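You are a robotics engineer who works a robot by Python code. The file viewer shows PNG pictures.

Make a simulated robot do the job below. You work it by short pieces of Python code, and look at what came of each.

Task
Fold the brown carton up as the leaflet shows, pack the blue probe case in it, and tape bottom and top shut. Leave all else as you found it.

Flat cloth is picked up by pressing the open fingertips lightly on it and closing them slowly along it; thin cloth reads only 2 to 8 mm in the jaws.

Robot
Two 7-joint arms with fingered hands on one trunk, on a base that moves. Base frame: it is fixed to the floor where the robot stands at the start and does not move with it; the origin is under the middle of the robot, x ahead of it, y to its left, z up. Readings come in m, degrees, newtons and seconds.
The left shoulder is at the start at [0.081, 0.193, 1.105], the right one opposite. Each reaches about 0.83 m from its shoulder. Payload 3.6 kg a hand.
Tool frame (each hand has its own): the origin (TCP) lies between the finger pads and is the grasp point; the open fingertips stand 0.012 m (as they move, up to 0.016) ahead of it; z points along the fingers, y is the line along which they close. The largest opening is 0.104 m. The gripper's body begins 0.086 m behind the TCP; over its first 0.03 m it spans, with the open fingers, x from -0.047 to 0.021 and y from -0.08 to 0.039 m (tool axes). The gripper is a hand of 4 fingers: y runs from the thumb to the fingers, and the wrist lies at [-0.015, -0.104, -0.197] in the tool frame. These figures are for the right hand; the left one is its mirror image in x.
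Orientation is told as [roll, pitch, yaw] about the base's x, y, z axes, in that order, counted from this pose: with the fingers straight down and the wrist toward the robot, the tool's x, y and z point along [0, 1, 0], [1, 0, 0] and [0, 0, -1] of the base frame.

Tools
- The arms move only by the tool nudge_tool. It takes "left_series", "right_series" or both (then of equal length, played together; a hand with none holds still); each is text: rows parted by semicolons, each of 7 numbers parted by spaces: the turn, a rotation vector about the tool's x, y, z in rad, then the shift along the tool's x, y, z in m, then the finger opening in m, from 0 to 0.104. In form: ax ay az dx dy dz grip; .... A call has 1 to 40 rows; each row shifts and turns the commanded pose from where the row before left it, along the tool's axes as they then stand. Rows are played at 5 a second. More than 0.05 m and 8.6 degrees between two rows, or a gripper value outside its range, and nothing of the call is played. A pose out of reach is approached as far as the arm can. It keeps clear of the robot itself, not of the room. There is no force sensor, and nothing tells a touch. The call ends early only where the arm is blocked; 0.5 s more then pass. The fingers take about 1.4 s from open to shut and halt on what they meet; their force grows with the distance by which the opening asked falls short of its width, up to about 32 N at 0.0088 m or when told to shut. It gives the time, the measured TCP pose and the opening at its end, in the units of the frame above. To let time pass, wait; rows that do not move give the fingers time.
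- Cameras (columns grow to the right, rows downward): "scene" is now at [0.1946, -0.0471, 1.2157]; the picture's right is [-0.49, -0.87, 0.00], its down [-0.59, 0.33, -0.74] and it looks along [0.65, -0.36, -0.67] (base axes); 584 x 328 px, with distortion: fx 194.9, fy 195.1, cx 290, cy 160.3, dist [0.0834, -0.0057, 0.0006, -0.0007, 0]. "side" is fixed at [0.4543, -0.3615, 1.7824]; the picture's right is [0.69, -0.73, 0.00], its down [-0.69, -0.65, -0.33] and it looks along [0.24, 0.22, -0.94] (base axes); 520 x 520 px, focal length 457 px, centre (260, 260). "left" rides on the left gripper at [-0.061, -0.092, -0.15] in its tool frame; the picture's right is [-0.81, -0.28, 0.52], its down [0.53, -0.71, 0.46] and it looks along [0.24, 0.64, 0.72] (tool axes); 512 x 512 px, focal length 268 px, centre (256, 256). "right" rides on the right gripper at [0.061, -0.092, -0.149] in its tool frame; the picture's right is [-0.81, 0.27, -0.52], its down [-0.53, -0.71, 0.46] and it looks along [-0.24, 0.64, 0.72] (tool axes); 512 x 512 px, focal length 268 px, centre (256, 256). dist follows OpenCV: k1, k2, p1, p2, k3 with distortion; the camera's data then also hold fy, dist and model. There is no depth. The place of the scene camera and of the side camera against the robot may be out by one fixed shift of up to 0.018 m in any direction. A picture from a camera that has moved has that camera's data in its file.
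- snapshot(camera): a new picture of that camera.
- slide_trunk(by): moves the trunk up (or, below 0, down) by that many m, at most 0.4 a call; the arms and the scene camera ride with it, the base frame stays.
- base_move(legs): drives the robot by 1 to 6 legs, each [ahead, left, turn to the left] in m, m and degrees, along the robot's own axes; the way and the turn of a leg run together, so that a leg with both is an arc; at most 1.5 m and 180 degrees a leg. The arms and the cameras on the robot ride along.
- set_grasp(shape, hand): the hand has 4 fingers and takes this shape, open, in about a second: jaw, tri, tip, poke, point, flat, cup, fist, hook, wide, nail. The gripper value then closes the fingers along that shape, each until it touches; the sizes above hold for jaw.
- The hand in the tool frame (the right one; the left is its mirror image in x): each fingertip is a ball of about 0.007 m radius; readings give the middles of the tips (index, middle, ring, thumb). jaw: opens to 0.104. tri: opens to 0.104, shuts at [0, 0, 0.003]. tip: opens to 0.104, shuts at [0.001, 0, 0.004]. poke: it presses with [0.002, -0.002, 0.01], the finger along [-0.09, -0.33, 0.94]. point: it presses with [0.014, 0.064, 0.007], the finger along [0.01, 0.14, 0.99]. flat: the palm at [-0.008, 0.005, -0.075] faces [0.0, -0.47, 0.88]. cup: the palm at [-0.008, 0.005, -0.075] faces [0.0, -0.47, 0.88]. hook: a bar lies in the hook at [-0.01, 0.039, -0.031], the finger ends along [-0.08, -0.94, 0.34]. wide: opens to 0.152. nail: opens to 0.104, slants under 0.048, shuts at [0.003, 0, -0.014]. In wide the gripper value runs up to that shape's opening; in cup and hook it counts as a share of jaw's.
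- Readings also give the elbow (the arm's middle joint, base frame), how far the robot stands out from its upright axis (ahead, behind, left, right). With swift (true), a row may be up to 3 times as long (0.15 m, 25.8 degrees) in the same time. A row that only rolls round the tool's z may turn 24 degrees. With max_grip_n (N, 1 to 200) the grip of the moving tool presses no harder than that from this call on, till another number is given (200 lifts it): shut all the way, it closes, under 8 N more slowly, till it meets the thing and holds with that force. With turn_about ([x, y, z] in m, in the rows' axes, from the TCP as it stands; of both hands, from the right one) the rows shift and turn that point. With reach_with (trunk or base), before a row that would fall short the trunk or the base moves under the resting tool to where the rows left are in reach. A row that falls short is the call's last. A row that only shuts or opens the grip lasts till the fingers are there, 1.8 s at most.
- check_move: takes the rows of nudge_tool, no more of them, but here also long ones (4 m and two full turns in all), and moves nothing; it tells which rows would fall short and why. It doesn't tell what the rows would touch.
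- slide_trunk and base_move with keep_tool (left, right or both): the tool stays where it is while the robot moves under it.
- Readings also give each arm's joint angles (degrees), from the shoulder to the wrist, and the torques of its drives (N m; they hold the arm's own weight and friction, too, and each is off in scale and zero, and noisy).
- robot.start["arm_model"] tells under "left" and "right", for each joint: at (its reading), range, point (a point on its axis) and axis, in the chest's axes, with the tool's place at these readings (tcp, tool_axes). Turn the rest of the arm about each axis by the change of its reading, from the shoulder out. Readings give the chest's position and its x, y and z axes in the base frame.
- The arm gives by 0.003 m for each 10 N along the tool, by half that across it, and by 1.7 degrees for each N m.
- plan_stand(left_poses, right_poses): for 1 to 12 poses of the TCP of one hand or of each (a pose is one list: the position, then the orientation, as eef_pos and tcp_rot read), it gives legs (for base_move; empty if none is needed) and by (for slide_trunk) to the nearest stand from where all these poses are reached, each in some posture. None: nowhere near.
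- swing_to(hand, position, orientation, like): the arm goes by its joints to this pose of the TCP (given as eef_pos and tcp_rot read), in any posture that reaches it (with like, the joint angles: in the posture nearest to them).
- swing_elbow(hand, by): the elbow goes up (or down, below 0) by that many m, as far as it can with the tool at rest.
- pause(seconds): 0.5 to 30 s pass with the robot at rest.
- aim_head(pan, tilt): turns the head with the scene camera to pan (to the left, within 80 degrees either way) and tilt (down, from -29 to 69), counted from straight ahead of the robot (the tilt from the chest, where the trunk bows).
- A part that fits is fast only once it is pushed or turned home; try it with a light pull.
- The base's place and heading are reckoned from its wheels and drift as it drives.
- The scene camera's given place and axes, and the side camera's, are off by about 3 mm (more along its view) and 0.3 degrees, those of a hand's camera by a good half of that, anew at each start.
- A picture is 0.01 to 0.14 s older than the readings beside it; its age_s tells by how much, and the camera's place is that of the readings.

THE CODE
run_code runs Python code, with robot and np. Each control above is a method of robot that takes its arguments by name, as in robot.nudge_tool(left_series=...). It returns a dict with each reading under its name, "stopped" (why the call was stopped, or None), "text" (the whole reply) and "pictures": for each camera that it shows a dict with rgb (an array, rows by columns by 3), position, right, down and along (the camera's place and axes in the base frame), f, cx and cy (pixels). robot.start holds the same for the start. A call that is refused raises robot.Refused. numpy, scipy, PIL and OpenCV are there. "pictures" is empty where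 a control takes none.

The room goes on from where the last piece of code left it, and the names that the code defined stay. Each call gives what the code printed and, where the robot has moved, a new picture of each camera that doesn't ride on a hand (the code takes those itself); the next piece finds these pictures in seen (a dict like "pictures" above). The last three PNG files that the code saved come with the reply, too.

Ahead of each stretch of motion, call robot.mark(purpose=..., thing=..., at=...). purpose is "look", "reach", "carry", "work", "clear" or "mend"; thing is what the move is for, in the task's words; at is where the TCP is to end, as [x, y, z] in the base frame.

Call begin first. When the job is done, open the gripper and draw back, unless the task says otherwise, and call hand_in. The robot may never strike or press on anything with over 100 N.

Request:
begin()

```text
The code runs in /workdir/runs/start0.
t: 0.0
left_eef_pos: [0.5325, -0.0085, 0.9604]
left_tcp_rot: [0.0, 0.0, 0.0]
left_finger_gap: 0.1038
left_shape: jaw
left_fingertips: [[-0.0059, 0.0578, 0.0032], [0.0102, 0.0592, 0.0037], [0.029, 0.0604, -0.0004], [0.0009, -0.0587, 0.0022]]
left_joint angles: [97.0, 11.7, -50.8, 108.8, 31.5, -115.2, 60.0]
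left_joint torques: [14.39, -1.18, 4.3, 3.32, -0.32, 0.23, 0.05]
left_elbow: [0.3713, 0.2325, 0.9895]
right_eef_pos: [0.3791, -0.4092, 0.9419]
right_tcp_rot: [0.0, 0.0, 0.1]
right_finger_gap: 0.1035
right_shape: jaw
right_fingertips: [[0.0071, 0.0582, 0.003], [-0.0108, 0.0583, 0.0049], [-0.0285, 0.0581, -0.0005], [0.0001, -0.0591, 0.0016]]
right_joint angles: [36.1, 146.5, -42.8, 130.8, 29.4, 4.0, 98.4]
right_joint torques: [5.39, 12.86, 3.74, -2.97, 0.09, -0.06, 0.11]
right_elbow: [0.0886, -0.3821, 1.3519]
trunk travel left (down, up): [-0.337, 0.199]
robot x, y, heading: [-0.0027, -0.0015, -0.1]
stands out: [0.608, 0.277, 0.3, 0.488]
chest position: [0.0639, -0.0004, 1.116]
chest axes: [[0.8447, 0.0, -0.5352], [0.0, 1.0, 0.0], [0.5352, 0.0, 0.8447]]
head pan, tilt: [-29.2, 42.3]
at 0 s; pictures: scene, side
```

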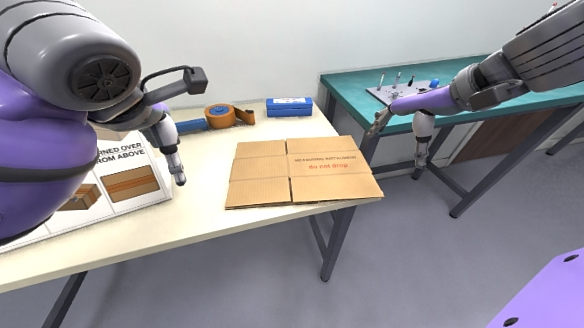

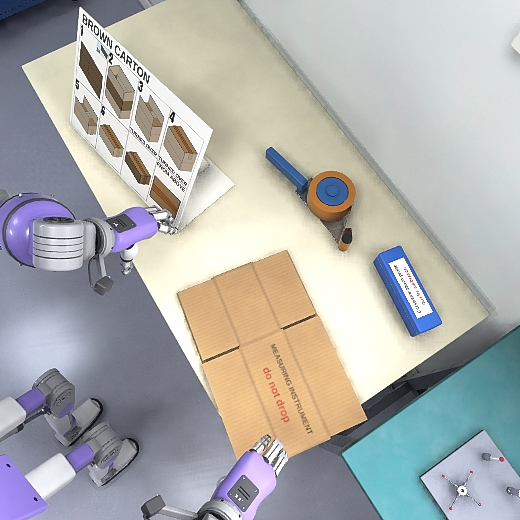

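```python
from PIL import Image
import cv2, json
print(robot.start.keys())
print(robot.start['text'] if 'text' in robot.start else '')
print(json.dumps(robot.start['arm_model'],default=str))
for k,v in robot.start['pictures'].items():
    print(k,{a:b for a,b in v.items() if a!='rgb'})
def snap(c):
    r=robot.snapshot(camera=c)
    return r['pictures'][c]
def save(p,name,scale=2,crop=None):
    im=p['rgb'] if isinstance(p,dict) else p
    im=np.asarray(im).astype(np.uint8)
    if crop: im=im[crop[1]:crop[3],crop[0]:crop[2]]
    im=cv2.resize(im,None,fx=scale,fy=scale,interpolation=cv2.INTER_CUBIC)
    Image.fromarray(im).save(name)
L=snap('left');R=snap('right')
save(L,'l.png');save(R,'r.png')
save(robot.start['pictures']['side'],'s.png',5,(50,0,250,250))
print({a:b for a,b in L.items() if a!='rgb'})
```

```text
dict_keys(['stopped', 'text', 't', 'left_eef_pos', 'left_tcp_rot', 'left_finger_gap', 'left_shape', 'left_fingertips', 'left_joint angles', 'left_joint torques', 'left_elbow', 'right_eef_pos', 'right_tcp_rot', 'right_finger_gap', 'right_shape', 'right_fingertips', 'right_joint angles', 'right_joint torques', 'right_elbow', 'trunk travel left (down, up)', 'robot x, y, heading', 'stands out', 'chest position', 'chest axes', 'head pan, tilt', 'pictures', 'arm_model'])
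t: 0.0
left_eef_pos: [0.5325, -0.0085, 0.9604]
left_tcp_rot: [0.0, 0.0, 0.0]
left_finger_gap: 0.1038
left_shape: jaw
left_fingertips: [[-0.0059, 0.0578, 0.0032], [0.0102, 0.0592, 0.0037], [0.029, 0.0604, -0.0004], [0.0009, -0.0587, 0.0022]]
left_joint angles: [97.0, 11.7, -50.8, 108.8, 31.5, -115.2, 60.0]
left_joint torques: [14.39, -1.18, 4.3, 3.32, -0.32, 0.23, 0.05]
left_elbow: [0.3713, 0.2325, 0.9895]
right_eef_pos: [0.3791, -0.4092, 0.9419]
right_tcp_rot: [0.0, 0.0, 0.1]
right_finger_gap: 0.1035
right_shape: jaw
right_fingertips: [[0.0071, 0.0582, 0.003], [-0.0108, 0.0583, 0.0049], [-0.0285, 0.0581, -0.0005], [0.0001, -0.0591, 0.0016]]
right_joint angles: [36.1, 146.5, -42.8, 130.8, 29.4, 4.0, 98.4]
right_joint torques: [5.39, 12.86, 3.74, -2.97, 0.09, -0.06, 0.11]
right_elbow: [0.0886, -0.3821, 1.3519]
trunk travel left (down, up): [-0.337, 0.199]
robot x, y, heading: [-0.0027, -0.0015, -0.1]
stands out: [0.608, 0.277, 0.3, 0.488]
chest position: [0.0639, -0.0004, 1.116]
chest axes: [[0.8447, 0.0, -0.5352], [0.0, 1.0, 0.0], [0.5352, 0.0, 0.8447]]
head pan, tilt: [-29.2, 42.3]
{"left": {"at": [96.97, 11.71, -50.78, 108.79, 31.49, -115.17, 59.96], "range": [[-66.0, 170.0], [-23.0, 147.0], [-147.0, 147.0], [2.0, 144.0], [-164.0, 164.0], [-115.0, 115.0], [-172.0, 172.0]], "point": [[0.02, 0.1246, 0.0], [0.02, 0.1926, 0.0], [0.111, 0.2116, 0.0111], [0.3256, 0.2338, 0.0559], [0.3312, 0.1601, 0.1182], [0.2846, 0.0066, 0.2306], [0.3361, 0.0066, 0.2112]], "axis": [[0.0, -1.0, 0.0], [-0.1213, 0.0, 0.9926], [-0.972, -0.2029, -0.1188], [0.2213, -0.6192, -0.7534], [0.238, 0.7835, -0.574], [-0.3052, -0.5007, -0.81], [-0.9357, -0.0001, 0.3527]], "slides": [false, false, false, false, false, false, false], "tcp": [0.4784, -0.0084, 0.1198], "tool_axes": [[-0.0002, 1.0, -0.0001], [0.8448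, 0.0002, 0.5351], [0.5351, 0.0, -0.8448]]}, "right": {"at": [36.12, 146.48, -42.83, 130.78, 29.37, 3.96, 98.44], "range": [[-66.0, 170.0], [-23.0, 147.0], [-147.0, 147.0], [2.0, 144.0], [-164.0, 164.0], [-115.0, 115.0], [-172.0, 172.0]], "point": [[0.02, -0.1246, 0.0], [0.02, -0.1926, 0.0], [-0.026, -0.2443, 0.063], [-0.1096, -0.3814, 0.2139], [-0.0186, -0.4107, 0.1997], [0.1649, -0.4241, 0.1327], [0.2164, -0.4242, 0.1133]], "axis": [[0.0, -1.0, 0.0], [-0.8077, 0.0, -0.5895], [-0.4915, -0.5522, 0.6734], [0.3103, 0.6115, 0.7279], [0.9372, -0.0685, -0.342], [0.3486, 0.1463, 0.9258], [0.9359, -0.0002, -0.3523]], "slides": [false, false, false, false, false, false, false], "tcp": [0.3588, -0.4092, 0.022], "tool_axes": [[0.0004, 1.0, 0.0003], [0.8446, -0.0005, 0.5354], [0.5354, 0.0001, -0.8446]]}}
scene {'position': array([ 0.1946, -0.0471,  1.2157]), 'right': array([-0.4871, -0.8733,  0.    ]), 'down': array([-0.5879,  0.3279, -0.7395]), 'along': array([ 0.6458, -0.3602, -0.6732]), 'f': 194.9, 'cx': 290.0, 'cy': 160.3, 'fy': 195.1, 'dist': array([ 0.0834, -0.0057,  0.0006, -0.0007,  0.    ]), 'model': 'radial', 'age_s': 0.022}
right {'position': array([ 0.2877, -0.3479,  1.0913]), 'right': array([ 0.273 , -0.811 ,  0.5174]), 'down': array([-0.7142, -0.5312, -0.4558]), 'along': array([ 0.6445, -0.2451, -0.7243]), 'f': 268.1, 'cx': 256.0, 'cy': 256.0, 'age_s': 0.037}
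left {'position': array([ 0.4409, -0.0699,  1.1106]), 'right': array([-0.2753, -0.8101, -0.5177]), 'down': array([-0.7139,  0.5329, -0.4542]), 'along': array([ 0.6438,  0.2446, -0.725 ]), 'f': 268.1, 'cx': 256.0, 'cy': 256.0, 'age_s': 0.041}
side {'position': array([ 0.4543, -0.3615,  1.7824]), 'right': array([ 0.6852, -0.7284,  0.    ]), 'down': array([-0.6882, -0.6475, -0.3273]), 'along': array([ 0.2384,  0.2243, -0.9449]), 'f': 457.1, 'cx': 260.0, 'cy': 260.0, 'age_s': 0.022}
{'position': array([ 0.4409, -0.0699,  1.1106]), 'right': array([-0.2753, -0.8101, -0.5177]), 'down': array([-0.7139,  0.5329, -0.4542]), 'along': array([ 0.6438,  0.2446, -0.725 ]), 'f': 268.1, 'cx': 256.0, 'cy': 256.0, 'age_s': 0.041}
at 0 s; pictures: l.png, r.png, s.png
```

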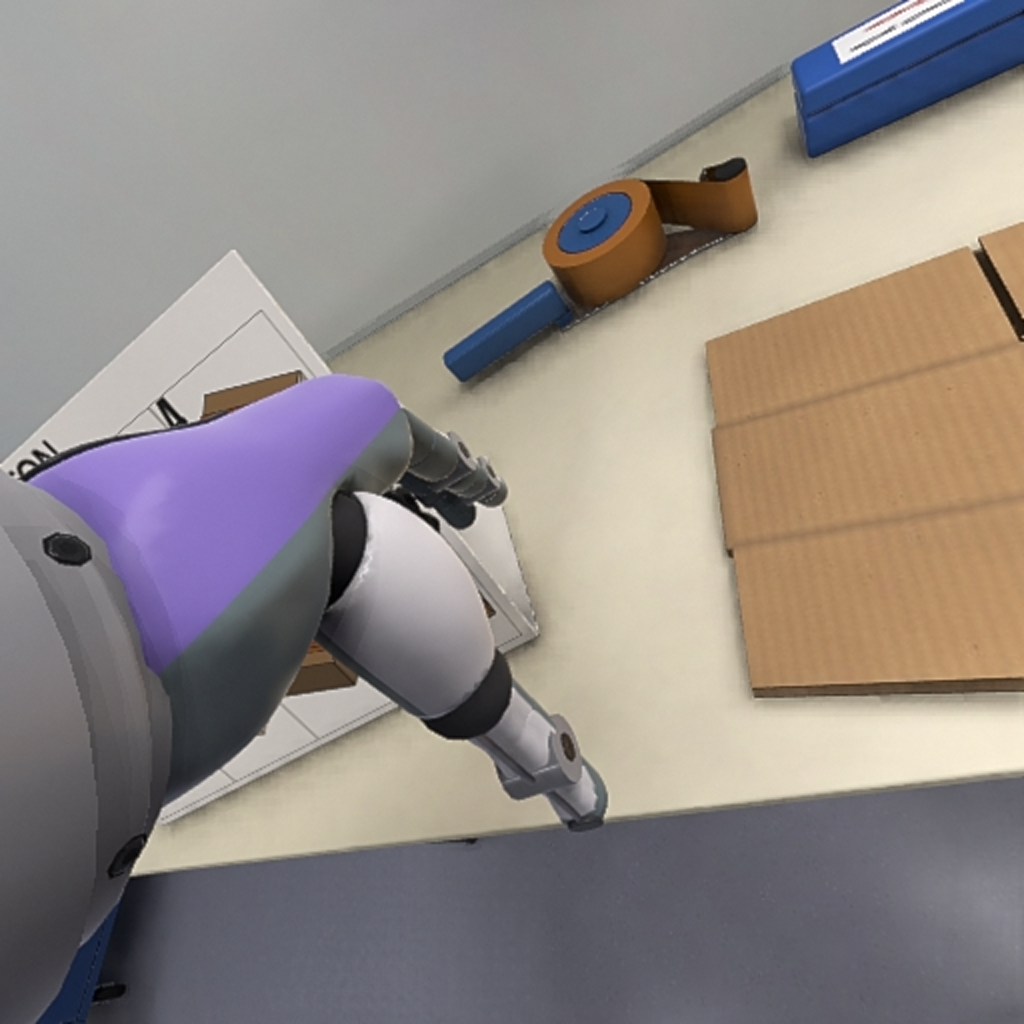

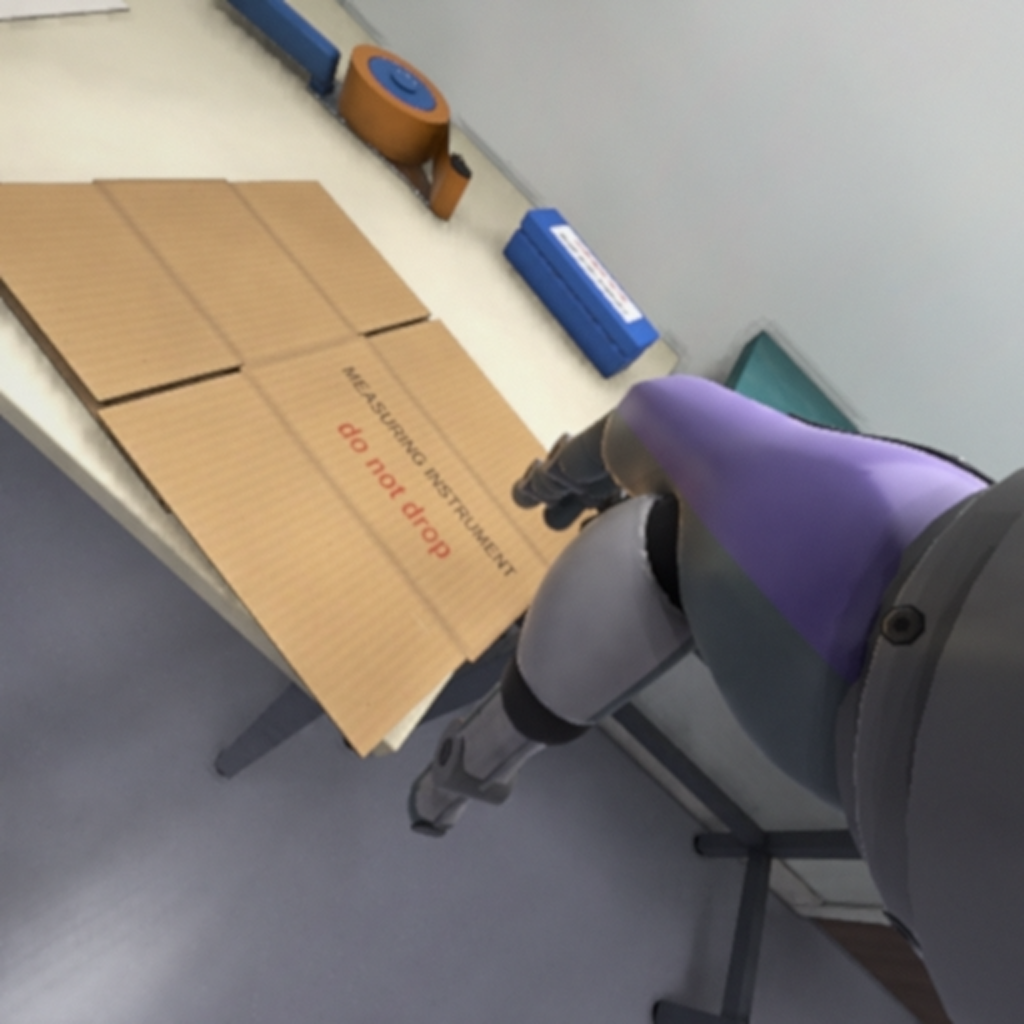

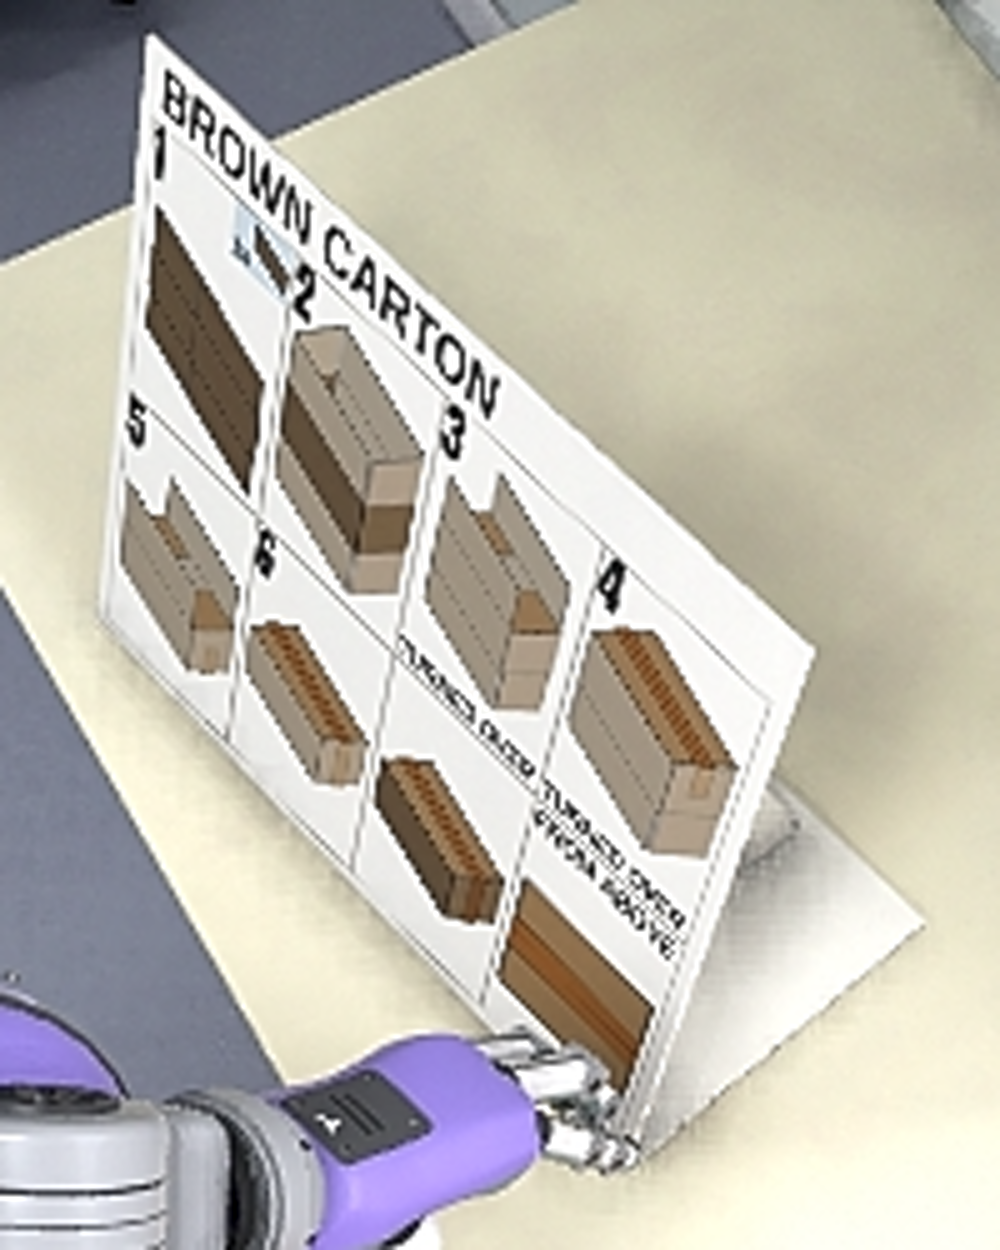

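```python
S0=robot.start['pictures']['side']; C0=robot.start['pictures']['scene']; L0=L; R0=R
def ray(p,u,v):
    fy=p.get('fy',p['f'])
    if 'dist' in p and p['dist'] is not None:
        K=np.array([[p['f'],0,p['cx']],[0,fy,p['cy']],[0,0,1]])
        x,y=cv2.undistortPoints(np.array([[[u,v]]],float),K,np.array(p['dist'],float))[0,0]
    else:
        x=(u-p['cx'])/p['f']; y=(v-p['cy'])/fy
    d=np.array(p['along'])+x*np.array(p['right'])+y*np.array(p['down'])
    return np.array(p['position']),d/np.linalg.norm(d)
def onz(p,u,v,z):
    o,d=ray(p,u,v); return o+d*(z-o[2])/d[2]
def onplane(p,u,v,p0,n):
    o,d=ray(p,u,v); n=np.array(n,float); return o+d*((np.array(p0)-o)@n)/(d@n)
def tri(*obs):
    A=np.zeros((3,3));b=np.zeros(3);rs=[]
    for p,u,v in obs:
        o,d=ray(p,u,v);M=np.eye(3)-np.outer(d,d);A+=M;b+=M@o;rs.append((o,M))
    x=np.linalg.solve(A,b)
    return x,[float(np.linalg.norm(M@(x-o))) for o,M in rs]
def proj(p,P):
    P=np.atleast_2d(np.array(P,float))-np.array(p['position'])
    z=P@np.array(p['along']);x=P@np.array(p['right'])/z;y=P@np.array(p['down'])/z
    if 'dist' in p and p['dist'] is not None:
        k1,k2,p1,p2,k3=p['dist'];r2=x*x+y*y;rad=1+k1*r2+k2*r2*r2+k3*r2**3
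        x,y=x*rad+2*p1*x*y+p2*(r2+2*x*x),y*rad+p1*(r2+2*y*y)+2*p2*x*y
    return np.stack([p['cx']+p['f']*x,p['cy']+p.get('fy',p['f'])*y],1)
np.set_printoptions(precision=4,suppress=True,linewidth=150)
src=np.float32([[50+150/5,35/5],[50+817/5,650/5],[50+640/5,1165/5],[50+100/5,615/5]])-0.4
dst=np.float32([[0,0],[1400,0],[1400,900],[0,900]])
H=cv2.getPerspectiveTransform(src,dst)
acc=np.mean([snap('side')['rgb'].astype(np.float32) for i in range(4)],0)
Image.fromarray(np.clip(cv2.warpPerspective(acc,H,(1400,900),flags=cv2.INTER_CUBIC),0,255).astype(np.uint8)).save('leaf.png')
save(acc,'s.png',4,(160,130,500,480))
save(C0,'c.png',4,(60,70,400,250))
```

```text
at 0 s; pictures: leaf.png, s.png, c.png
```

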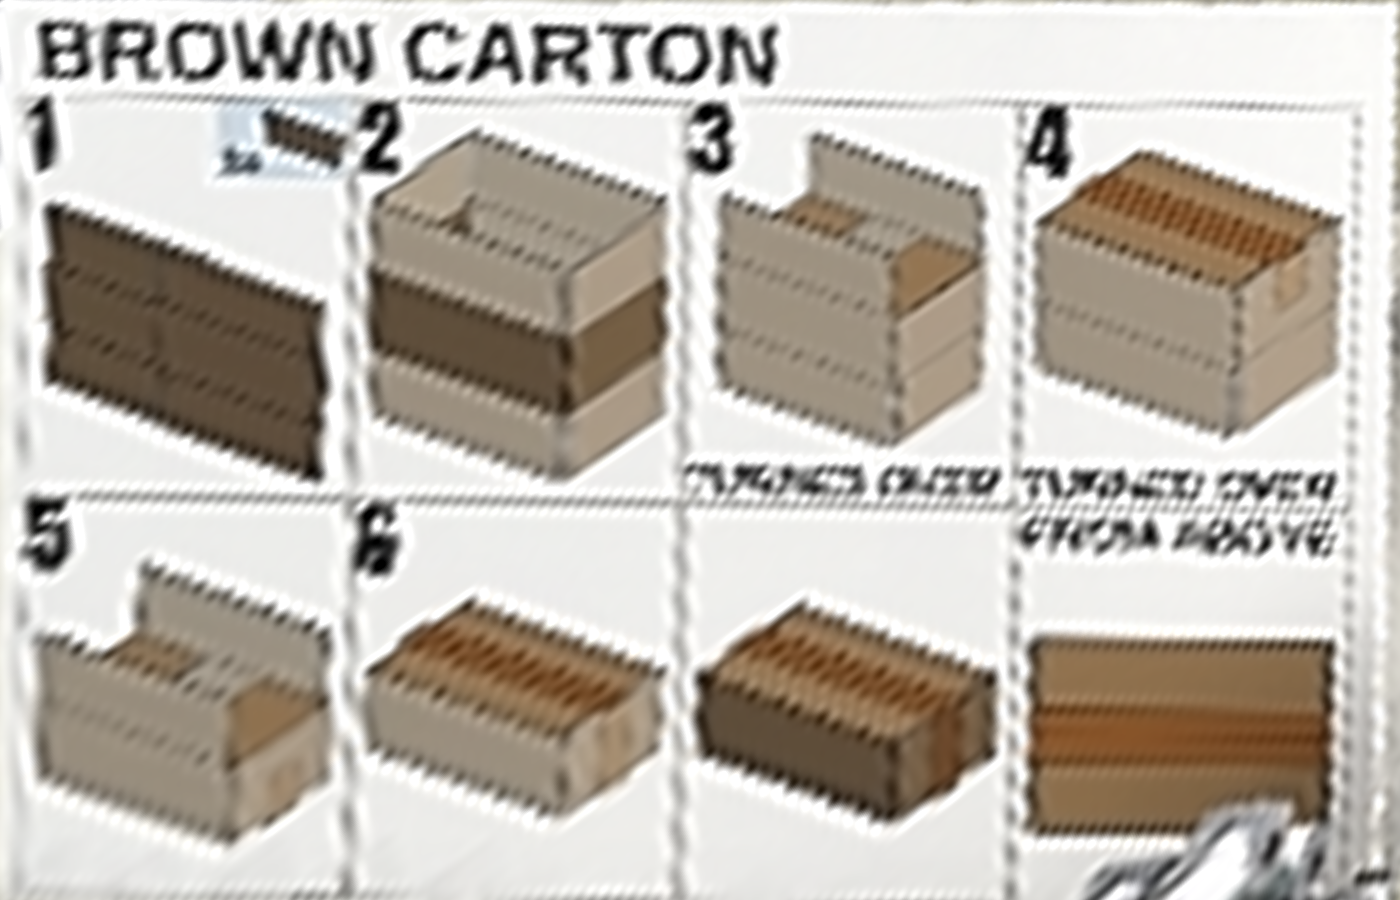

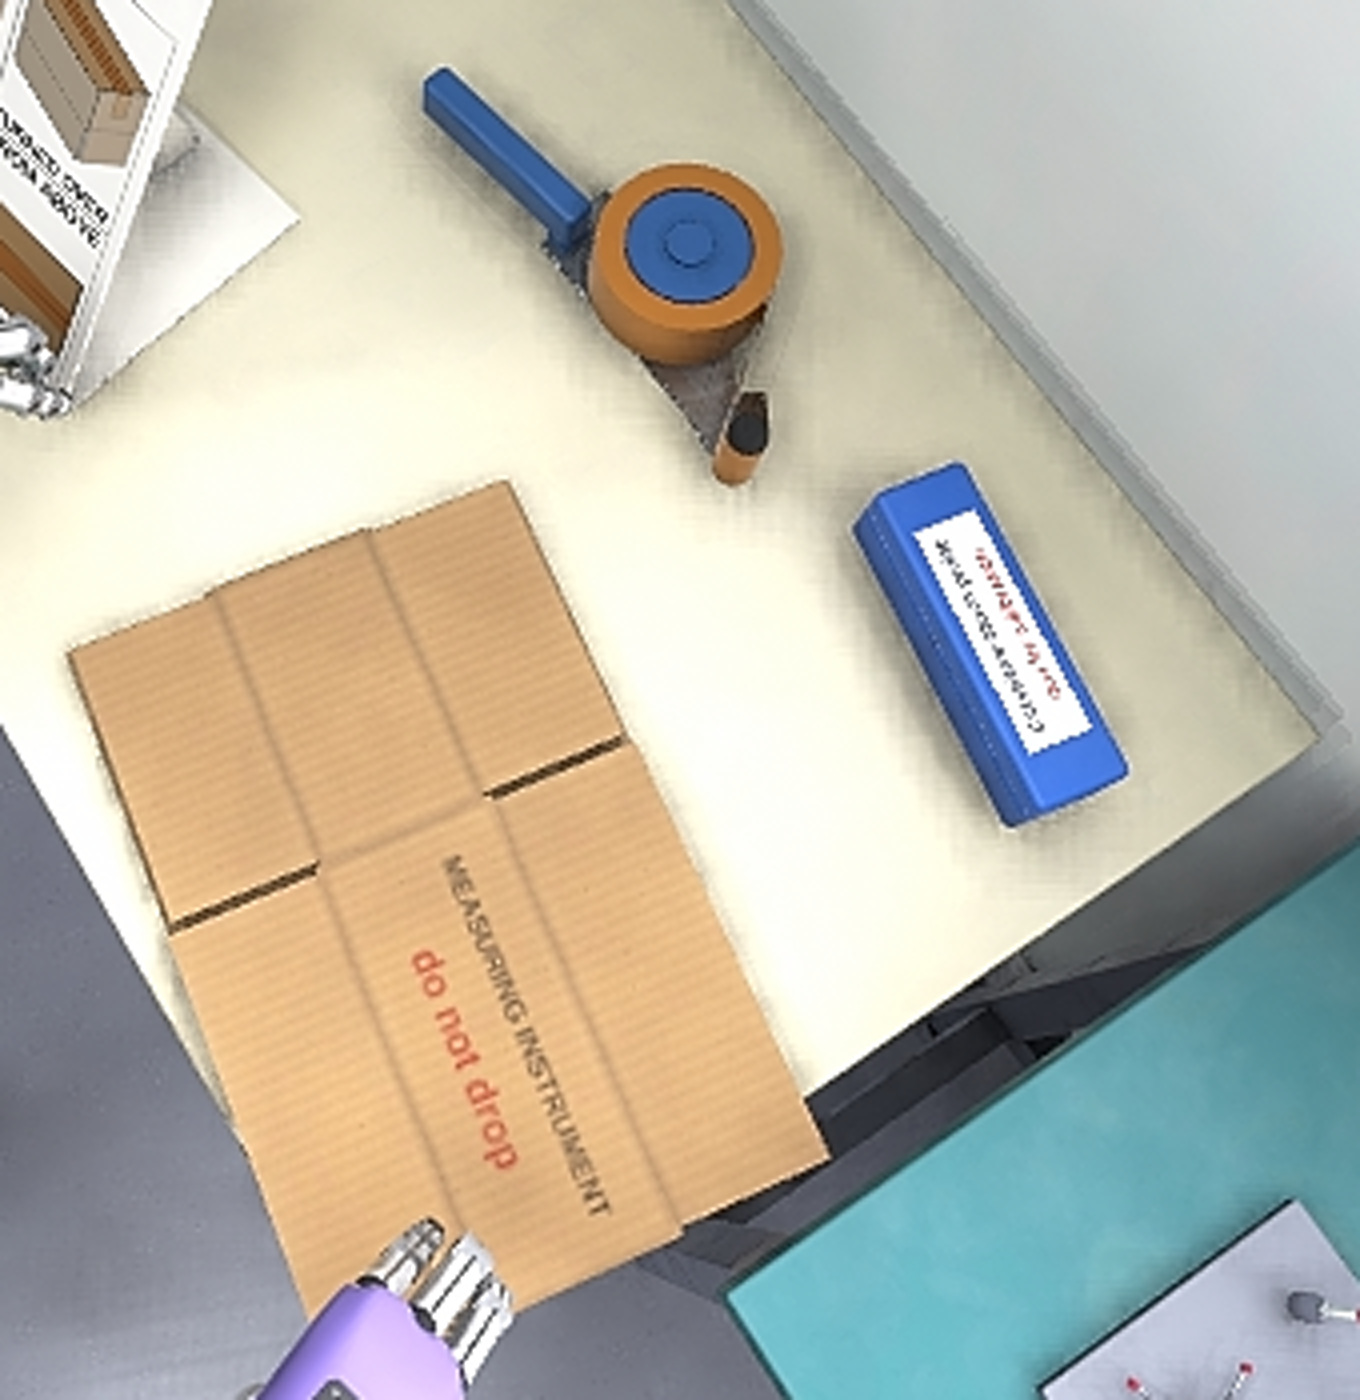

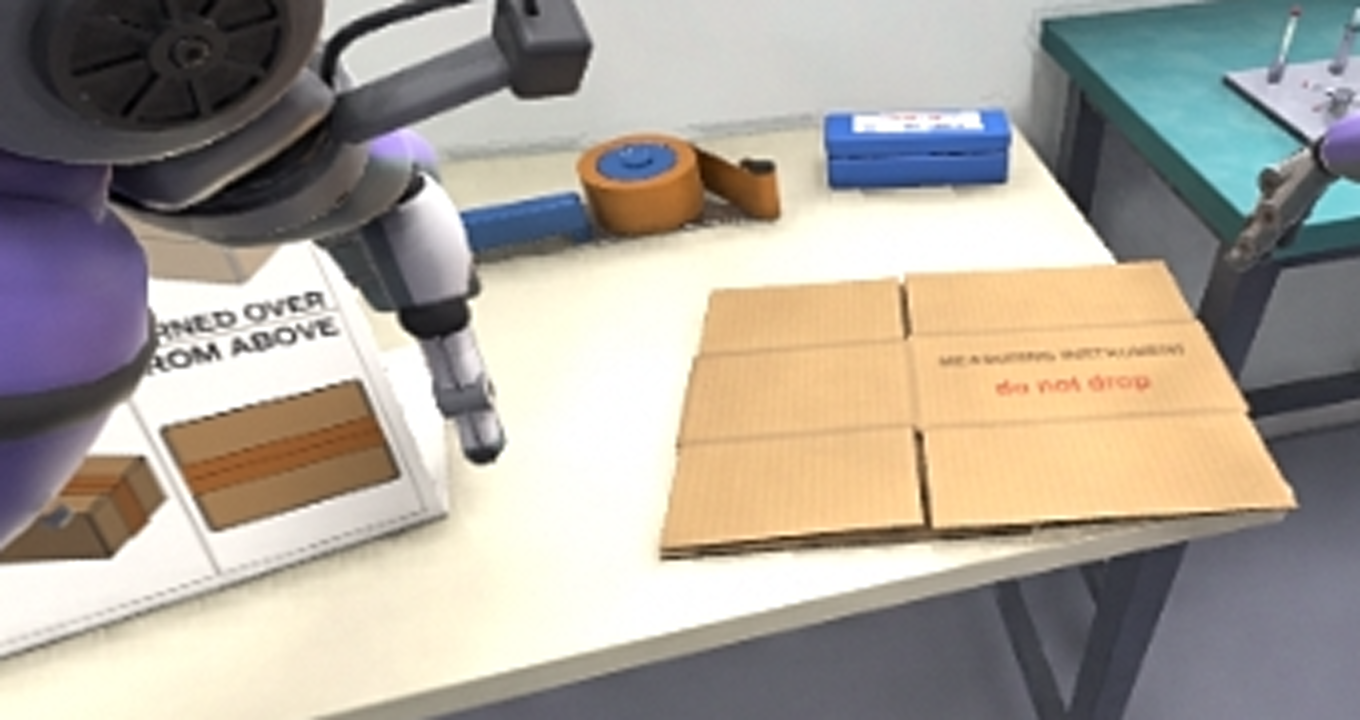

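```python
def s_(x,y): return (S0,160+x/4,130+y/4)
def c_(x,y): return (C0,60+x/4,70+y/4)
def l_(x,y): return (L0,x/2,y/2)
def r_(x,y): return (R0,x/2,y/2)
pts={
'A':[s_(508,481),c_(711,291),l_(707,342),r_(319,181)],
'B':[s_(68,655),c_(661,552),l_(753,690)],
'C':[s_(830,1157),c_(1163,262)],
'D':[c_(1297,507),r_(363,757)],
'sfi':[s_(487,796),c_(908,338),r_(366,335)],
'sni':[s_(319,868),c_(918,430),r_(241,369)],
'sfo':[s_(622,740),c_(902,277),l_(976,245),r_(431,317)],
'sno':[s_(172,930),c_(927,528),r_(101,405)],
'Lfar':[s_(368,528),l_(713,428),r_(226,179),c_(694,356)],
'Lnear':[s_(207,595),l_(727,549),r_(93,180),c_(678,444)],
'Rnear':[r_(472,660),c_(1249,412)],
'Rfar':[s_(682,1235),c_(1201,322)],
'hub':[s_(690,242),c_(634,155),l_(593,216),r_(402,79)],
'roller':[s_(746,432),c_(762,167),l_(731,167),r_(460,166)],
'tcorner':[s_(1320,740),r_(682,360)],
'tcorner2':[c_(1287,514),r_(394,746)],
'lab1':[s_(913,531),l_(841,61),r_(550,228),c_(852,132)],
'lab2':[s_(1032,754),r_(627,322),c_(984,130)],
'lab3':[s_(975,511),l_(831,41),r_(565,224)],
'leafc':[c_(446,516),l_(538,636)],
'leafb':[s_(299,218),r_(129,9)],
}
P={}
for k,o in pts.items():
    x,e=tri(*o);P[k]=x;print(k,x,np.round(e,4))
print('hand cams only')
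for k,o in pts.items():
    oo=[a for a in o if a[0] is L0 or a[0] is R0]
    if len(oo)==2: print(k,*tri(*oo))
d=lambda a,b:np.linalg.norm(P[a]-P[b])
print(d('A','B'),d('A','sfo'),d('sfo','C'),d('sfi','sni'),d('sfi','sfo'),d('sni','sno'),d('Lfar','Rfar'),d('Lnear','Rnear'))
```

```text
A [ 0.767  -0.1598  0.7888] [0.0052 0.0068 0.0036 0.0068]
B [ 0.5192 -0.049   0.7997] [0.001  0.0042 0.0049]
C [ 0.6003 -0.5223  0.8041] [0.0021 0.0021]
D [ 0.3551 -0.4206  0.7929] [0.0002 0.0002]
sfi [ 0.6222 -0.2771  0.7967] [0.007  0.0032 0.0084]
sni [ 0.532  -0.2355  0.7919] [0.0054 0.0034 0.006 ]
sfo [ 0.6937 -0.3091  0.7974] [0.0056 0.0055 0.0008 0.0073]
sno [ 0.4564 -0.2005  0.7899] [0.0057 0.0026 0.0058]
Lfar [ 0.6909 -0.121   0.7885] [0.0058 0.0037 0.0069 0.0066]
Lnear [ 0.6018 -0.0825  0.7907] [0.0071 0.0018 0.0081 0.0067]
Rnear [ 0.4316 -0.459   0.7931] [0.0006 0.0006]
Rfar [ 0.521  -0.4917  0.8034] [0.0021 0.0021]
hub [ 0.9297 -0.1498  0.8429] [0.0059 0.0097 0.0051 0.0081]
roller [ 0.8609 -0.2487  0.8407] [0.0064 0.0065 0.0035 0.0071]
tcorner [ 0.9606 -0.5929  0.7815] [0.0079 0.0079]
tcorner2 [ 0.3737 -0.4462  0.7512] [0.0034 0.0034]
lab1 [ 0.8772 -0.3524  0.8445] [0.0068 0.0019 0.009  0.0071]
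lab2 [ 0.8211 -0.4717  0.8444] [0.0055 0.0064 0.0044]
lab3 [ 0.9099 -0.3678  0.8407] [0.0048 0.0017 0.0041]
leafc [0.6183 0.0599 0.7901] [0.0064 0.0064]
leafb [0.8118 0.0507 0.7783] [0.0072 0.0072]
hand cams only
A [ 0.7708 -0.1639  0.7823] [0.0009863640959129445, 0.0009863640959130934]
sfo [ 0.6987 -0.3146  0.7888] [0.0006832223162342633, 0.0006832223162341036]
Lfar [ 0.6935 -0.1251  0.7824] [5.482778326532954e-05, 5.482778326559239e-05]
Lnear [ 0.6069 -0.085   0.7813] [0.000585284133094357, 0.0005852841330943728]
hub [ 0.9327 -0.1545  0.8366] [0.0011906734924875667, 0.0011906734924874486]
roller [ 0.8651 -0.2536  0.8345] [0.00024834488149991484, 0.00024834488149993707]
lab1 [ 0.8866 -0.3603  0.8358] [0.0008857671715679621, 0.0008857671715680526]
lab3 [ 0.9149 -0.3719  0.8379] [0.0011507448989730327, 0.0011507448989732645]
0.2716597423631988 0.16658799459080934 0.2328363894071433 0.09945764883532542 0.07839782811419448 0.08324716848609523 0.4080722859762674 0.41320198123229157
at 0 s; pictures: none, as the robot has not moved
```

```python
from scipy.optimize import least_squares
from scipy.spatial.transform import Rotation as Rot
cams=[S0,C0,L0,R0]
def corr(p,dp,dr):
    q=dict(p);q['position']=np.array(p['position'])+dp
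    Rm=np.stack([p['right'],p['down'],p['along']],1)@Rot.from_rotvec(dr).as_matrix()
    q['right'],q['down'],q['along']=Rm.T
    return q
keys=[k for k in pts if k not in('tcorner2',)]
def unpack(x):
    sh=x[:3];cs=[]
    for i,c in enumerate(cams):
        cs.append(corr(c,x[3+6*i:6+6*i]+(sh if i<2 else 0),x[6+6*i:9+6*i]))
    return cs,x[27:].reshape(-1,3)
def res(x):
    cs,X=unpack(x);r=[x[:3]/0.012]
    for i in range(4):
        r.append(x[3+6*i:6+6*i]/(0.003 if i<2 else 0.0015));r.append(x[6+6*i:9+6*i]/np.radians(0.3 if i<2 else 0.15))
    for k,Xk in zip(keys,X):
        for p,u,v in pts[k]:
            i=[j for j in range(4) if cams[j] is p][0]
            r.append((proj(cs[i],Xk)[0]-[u,v])/0.6)
    return np.concatenate(r)
x0=np.concatenate([np.zeros(27)]+[P[k] for k in keys])
so=least_squares(res,x0,loss='soft_l1')
print(so.x[:3],so.x[3:27].reshape(4,6),so.cost)
cs,X=unpack(so.x)
for k,Xk in zip(keys,X):P[k]=Xk;print(k,Xk)
print(d('A','B'),d('A','sfo'),d('sfo','C'),d('sfi','sni'),d('sfi','sfo'),d('sni','sno'),d('Lfar','Rfar'),d('Lnear','Rnear'))
CAL={'side':(so.x[:3]+so.x[3:6],so.x[6:9]),'scene':(so.x[:3]+so.x[9:12],so.x[12:15])}
Sc,Cc,Lc,Rc=cs
def ortho(p,z,xr,yr,res=0.0005):
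    xs=np.arange(xr[1],xr[0],-res);ys=np.arange(yr[1],yr[0],-res)
    Y,X=np.meshgrid(ys,xs);uv=proj(p,np.stack([X.ravel(),Y.ravel(),np.full(X.size,z)],1)).astype(np.float32)-0.5
    im=cv2.remap(np.asarray(p['rgb']),uv[:,0].reshape(X.shape),uv[:,1].reshape(X.shape),cv2.INTER_CUBIC)
    im=np.ascontiguousarray(im)
    for x in np.arange(np.ceil(xr[0]/0.05)*0.05,xr[1],0.05):
        r=int((xr[1]-x)/res);cv2.line(im,(0,r),(im.shape[1],r),(0,160,0),1);cv2.putText(im,'%.2f'%x,(2,r-2),0,0.5,(255,0,0),1)
    for y in np.arange(np.ceil(yr[0]/0.05)*0.05,yr[1],0.05):
        c=int((yr[1]-y)/res);cv2.line(im,(c,0),(c,im.shape[0]),(0,160,0),1);cv2.putText(im,'%.2f'%y,(c+2,14),0,0.5,(255,0,0),1)
    return im
Image.fromarray(ortho(Sc,0.778,(0.25,1.2),(-0.75,0.75),0.001)).save('o.png')
save(L0,'l.png',6,(210,60,400,200));save(R0,'r.png',6,(100,0,345,200))
```

```text
[ 0.0046 -0.0078 -0.0089] [[-0.0007  0.      0.0025 -0.0008  0.0012  0.0055]
 [ 0.001  -0.0004 -0.0039 -0.0013  0.0008 -0.0046]
 [ 0.     -0.0007 -0.0002 -0.0006 -0.0001  0.0006]
 [-0.0001  0.0009  0.0003  0.0017 -0.0006 -0.0002]] 21.182759477860202
A [ 0.7681 -0.1637  0.7846]
B [ 0.5238 -0.0536  0.7849]
C [ 0.6045 -0.5307  0.7921]
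D [ 0.3556 -0.4198  0.7918]
sfi [ 0.6242 -0.2816  0.7923]
sni [ 0.5328 -0.239   0.7885]
sfo [ 0.6963 -0.313   0.7917]
sno [ 0.4572 -0.2048  0.7893]
Lfar [ 0.6914 -0.1249  0.785 ]
Lnear [ 0.6039 -0.0859  0.7852]
Rnear [ 0.4328 -0.4589  0.7903]
Rfar [ 0.5248 -0.4995  0.7921]
hub [ 0.9308 -0.1545  0.8385]
roller [ 0.8626 -0.2527  0.8362]
tcorner [ 0.9599 -0.5957  0.7823]
lab1 [ 0.8795 -0.3567  0.8398]
lab2 [ 0.8242 -0.476   0.8385]
lab3 [ 0.9124 -0.3713  0.8395]
leafc [0.619  0.0555 0.7831]
leafb [0.8104 0.043  0.781 ]
0.2679033256711774 0.16586940396273983 0.23628288284971377 0.100887679773112 0.0787067607264618 0.08301507028930144 0.41001473149156387 0.41042772062812316
at 0 s; pictures: o.png, l.png, r.png
```

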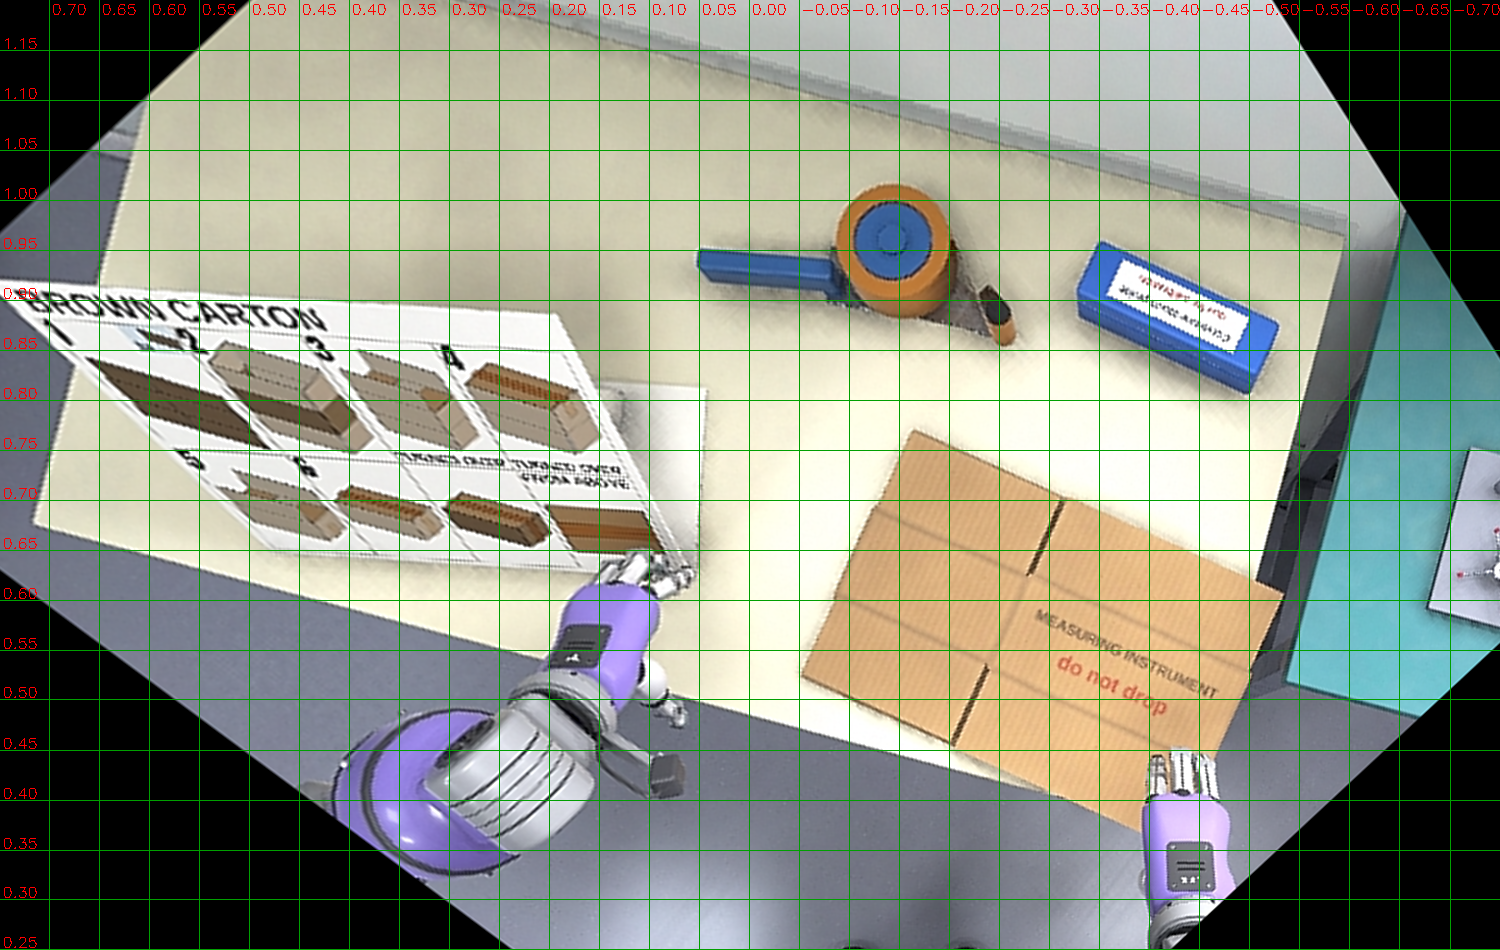

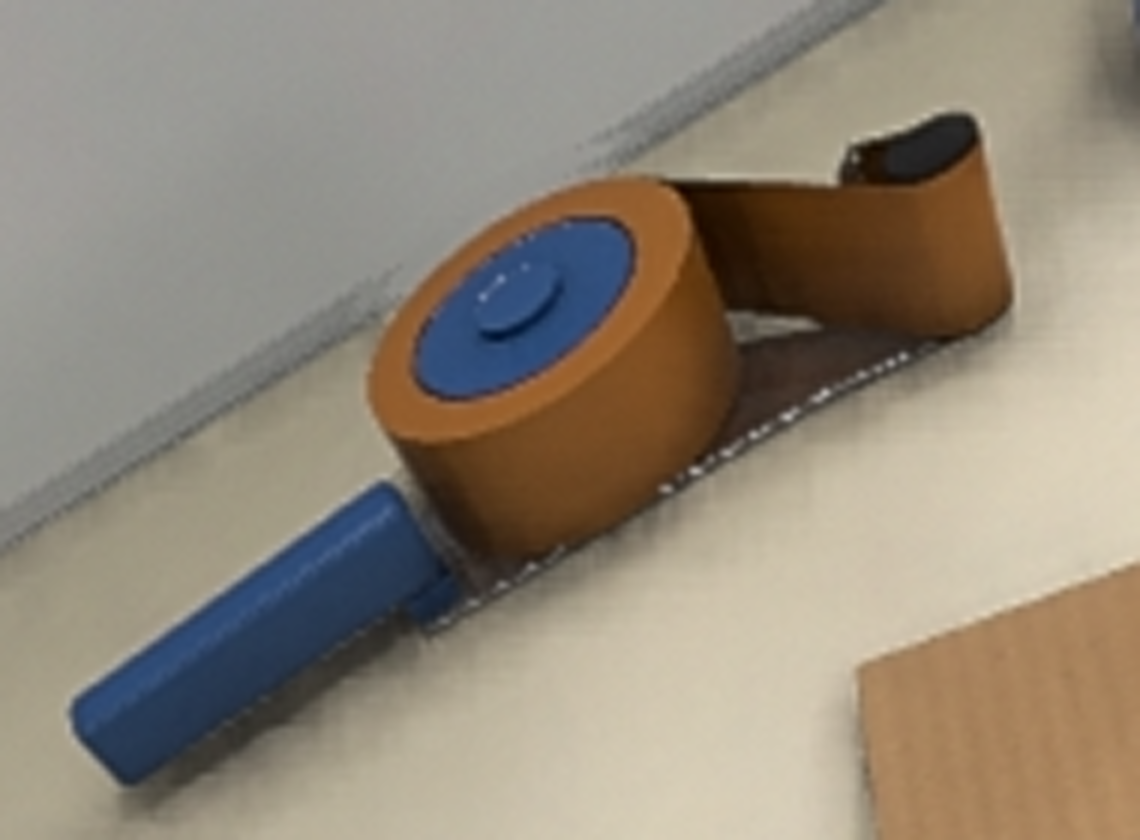

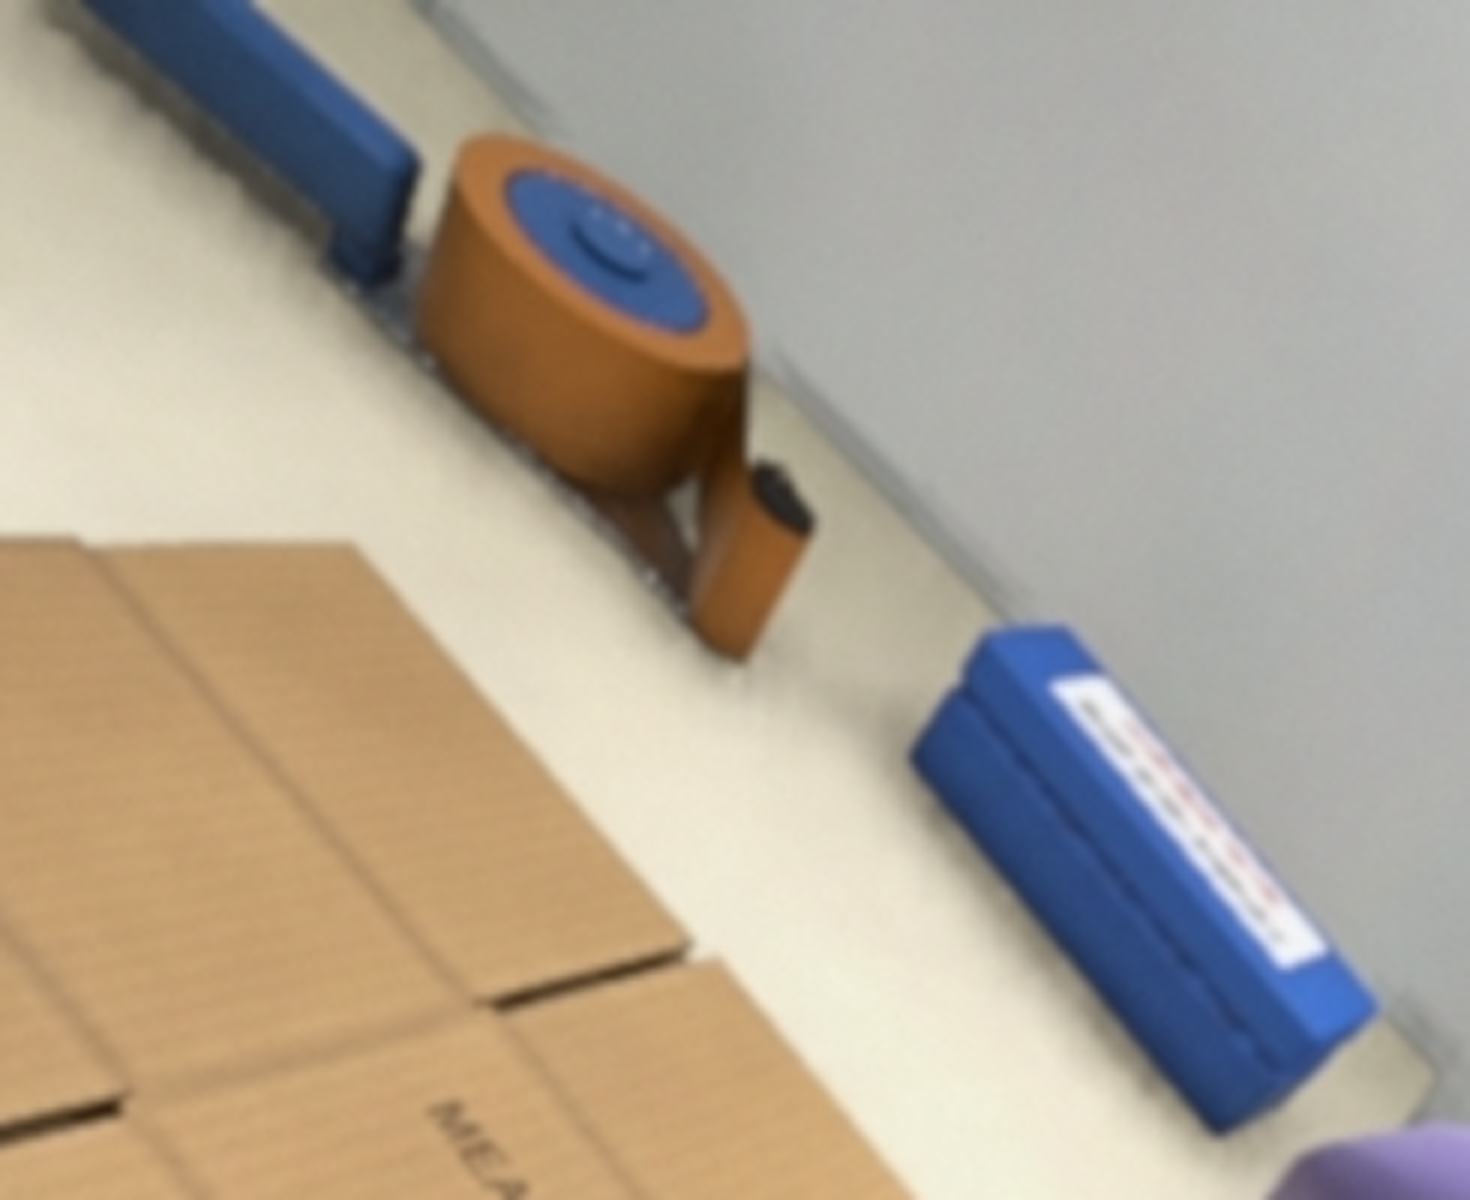

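```python
R00=np.array([[0,1,0],[1,0,0],[0,0,-1.]]).T
def rpy2R(r): return Rot.from_euler('xyz',r,degrees=True).as_matrix()@R00
def R2rpy(R): return Rot.from_matrix(R@R00.T).as_euler('xyz',degrees=True)
def rot(ax,deg):
    ax=np.array(ax,float);return Rot.from_rotvec(ax/np.linalg.norm(ax)*np.radians(deg)).as_matrix()
def unit(v): v=np.array(v,float);return v/np.linalg.norm(v)
def Rzy(z,y):
    z=unit(z);y=np.array(y,float);y=unit(y-(y@z)*z);return np.stack([np.cross(y,z),y,z],1)
EZ=np.array([0,0,1.])
AM=robot.start['arm_model']
def rodr(a,t):
    K=np.array([[0,-a[2],a[1]],[a[2],0,-a[0]],[-a[1],a[0],0]]);return np.eye(3)+np.sin(t)*K+(1-np.cos(t))*K@K
ARM={}
for h in('left','right'):
    m=AM[h];ta=np.array(m['tool_axes']).T;u,_,vt=np.linalg.svd(ta)
    ARM[h]=dict(at=np.array(m['at']),rng=np.array(m['range']),pt=np.array(m['point']),ax=np.array([unit(a) for a in m['axis']]),tcp=np.array(m['tcp']),R=u@vt)
def fk(h,q,chest):
    m=ARM[h];Rc,pc=chest;Rm=Rc.copy();t=pc.copy();pts_=[];axs=[]
    for i in range(7):
        pts_.append(Rm@m['pt'][i]+t);axs.append(Rm@m['ax'][i])
        Ri=rodr(m['ax'][i],np.radians(q[i]-m['at'][i]))
        t=t+Rm@(m['pt'][i]-Ri@m['pt'][i]);Rm=Rm@Ri
    return Rm@m['tcp']+t,Rm@m['R'],np.array(pts_),np.array(axs)
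def jac(h,q,chest):
    p,Rm,pt,ax=fk(h,q,chest);return np.vstack([np.cross(ax,p-pt).T,ax.T]),p,Rm,pt
def ik(h,p,Rm,chest,q0,it=60,center=0.03):
    q=np.array(q0,float);rg=ARM[h]['rng'];mid=rg.mean(1);half=(rg[:,1]-rg[:,0])/2
    for k in range(it):
        J,pp,RR,pt=jac(h,q,chest)
        e=np.concatenate([p-pp,0.3*Rot.from_matrix(Rm@RR.T).as_rotvec()]);J=J.copy();J[3:]*=0.3
        x=(q-mid)/half;w=1/(1+20*np.clip(np.abs(x)-0.8,0,1)*5);W=np.diag(w)
        Ji=W@J.T@np.linalg.inv(J@W@J.T+1e-4*np.eye(6))
        dq=Ji@e
        if k<it-8: dq+=(np.eye(7)-Ji@J)@(-center*8*x**5)
        n=np.abs(dq).max()
        if n>0.3:dq*=0.3/n
        q=np.clip(q+np.degrees(dq),rg[:,0],rg[:,1])
    pp,RR,pt,_=fk(h,q,chest)
    err=np.linalg.norm(p-pp)+0.3*np.linalg.norm(Rot.from_matrix(Rm@RR.T).as_rotvec())
    return q,err,np.minimum(q-rg[:,0],rg[:,1]-q).min(),pt
ST=dict(robot.start)
def chest_of(s): return np.array(s['chest axes']).T,np.array(s['chest position'])
for h in('left','right'):
    p,Rm,pt,ax=fk(h,ST[h+'_joint angles'],chest_of(ST));print(p,R2rpy(Rm));print(pt)
print(robot.check_move(right_series='0.5 0 0 0 0 -0.1 0.1')['text'])
print([a for a in dir(robot) if not a.startswith('_')])
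save(S0,'s.png',4,(0,170,300,520))
```

```text
[ 0.532  -0.0089  0.9613] [ 0.0075 -0.0014  0.0286]
[[0.0808 0.1242 1.1053]
 [0.0808 0.1922 1.1053]
 [0.1636 0.2112 1.066 ]
 [0.3689 0.2333 0.9891]
 [0.4069 0.1596 1.0387]
 [0.4276 0.0061 1.1586]
 [0.4607 0.0061 1.1147]]
[ 0.3787 -0.4093  0.9425] [0.0212 0.0067 0.0361]
[[ 0.0808 -0.125   1.1053]
 [ 0.0808 -0.193   1.1053]
 [ 0.0757 -0.2447  1.1832]
 [ 0.0859 -0.3817  1.3554]
 [ 0.1552 -0.411   1.2947]
 [ 0.2743 -0.4243  1.1399]
 [ 0.3074 -0.4244  1.0959]]
every row is in reach
right fingertips at the last pose, as now bent (base frame): [[0.428, -0.403, 1.012], [0.429, -0.42, 1.011], [0.431, -0.437, 1.014], [0.326, -0.409, 1.069]]
['Refused', 'start']
at 0 s; pictures: scene, side, s.png
```

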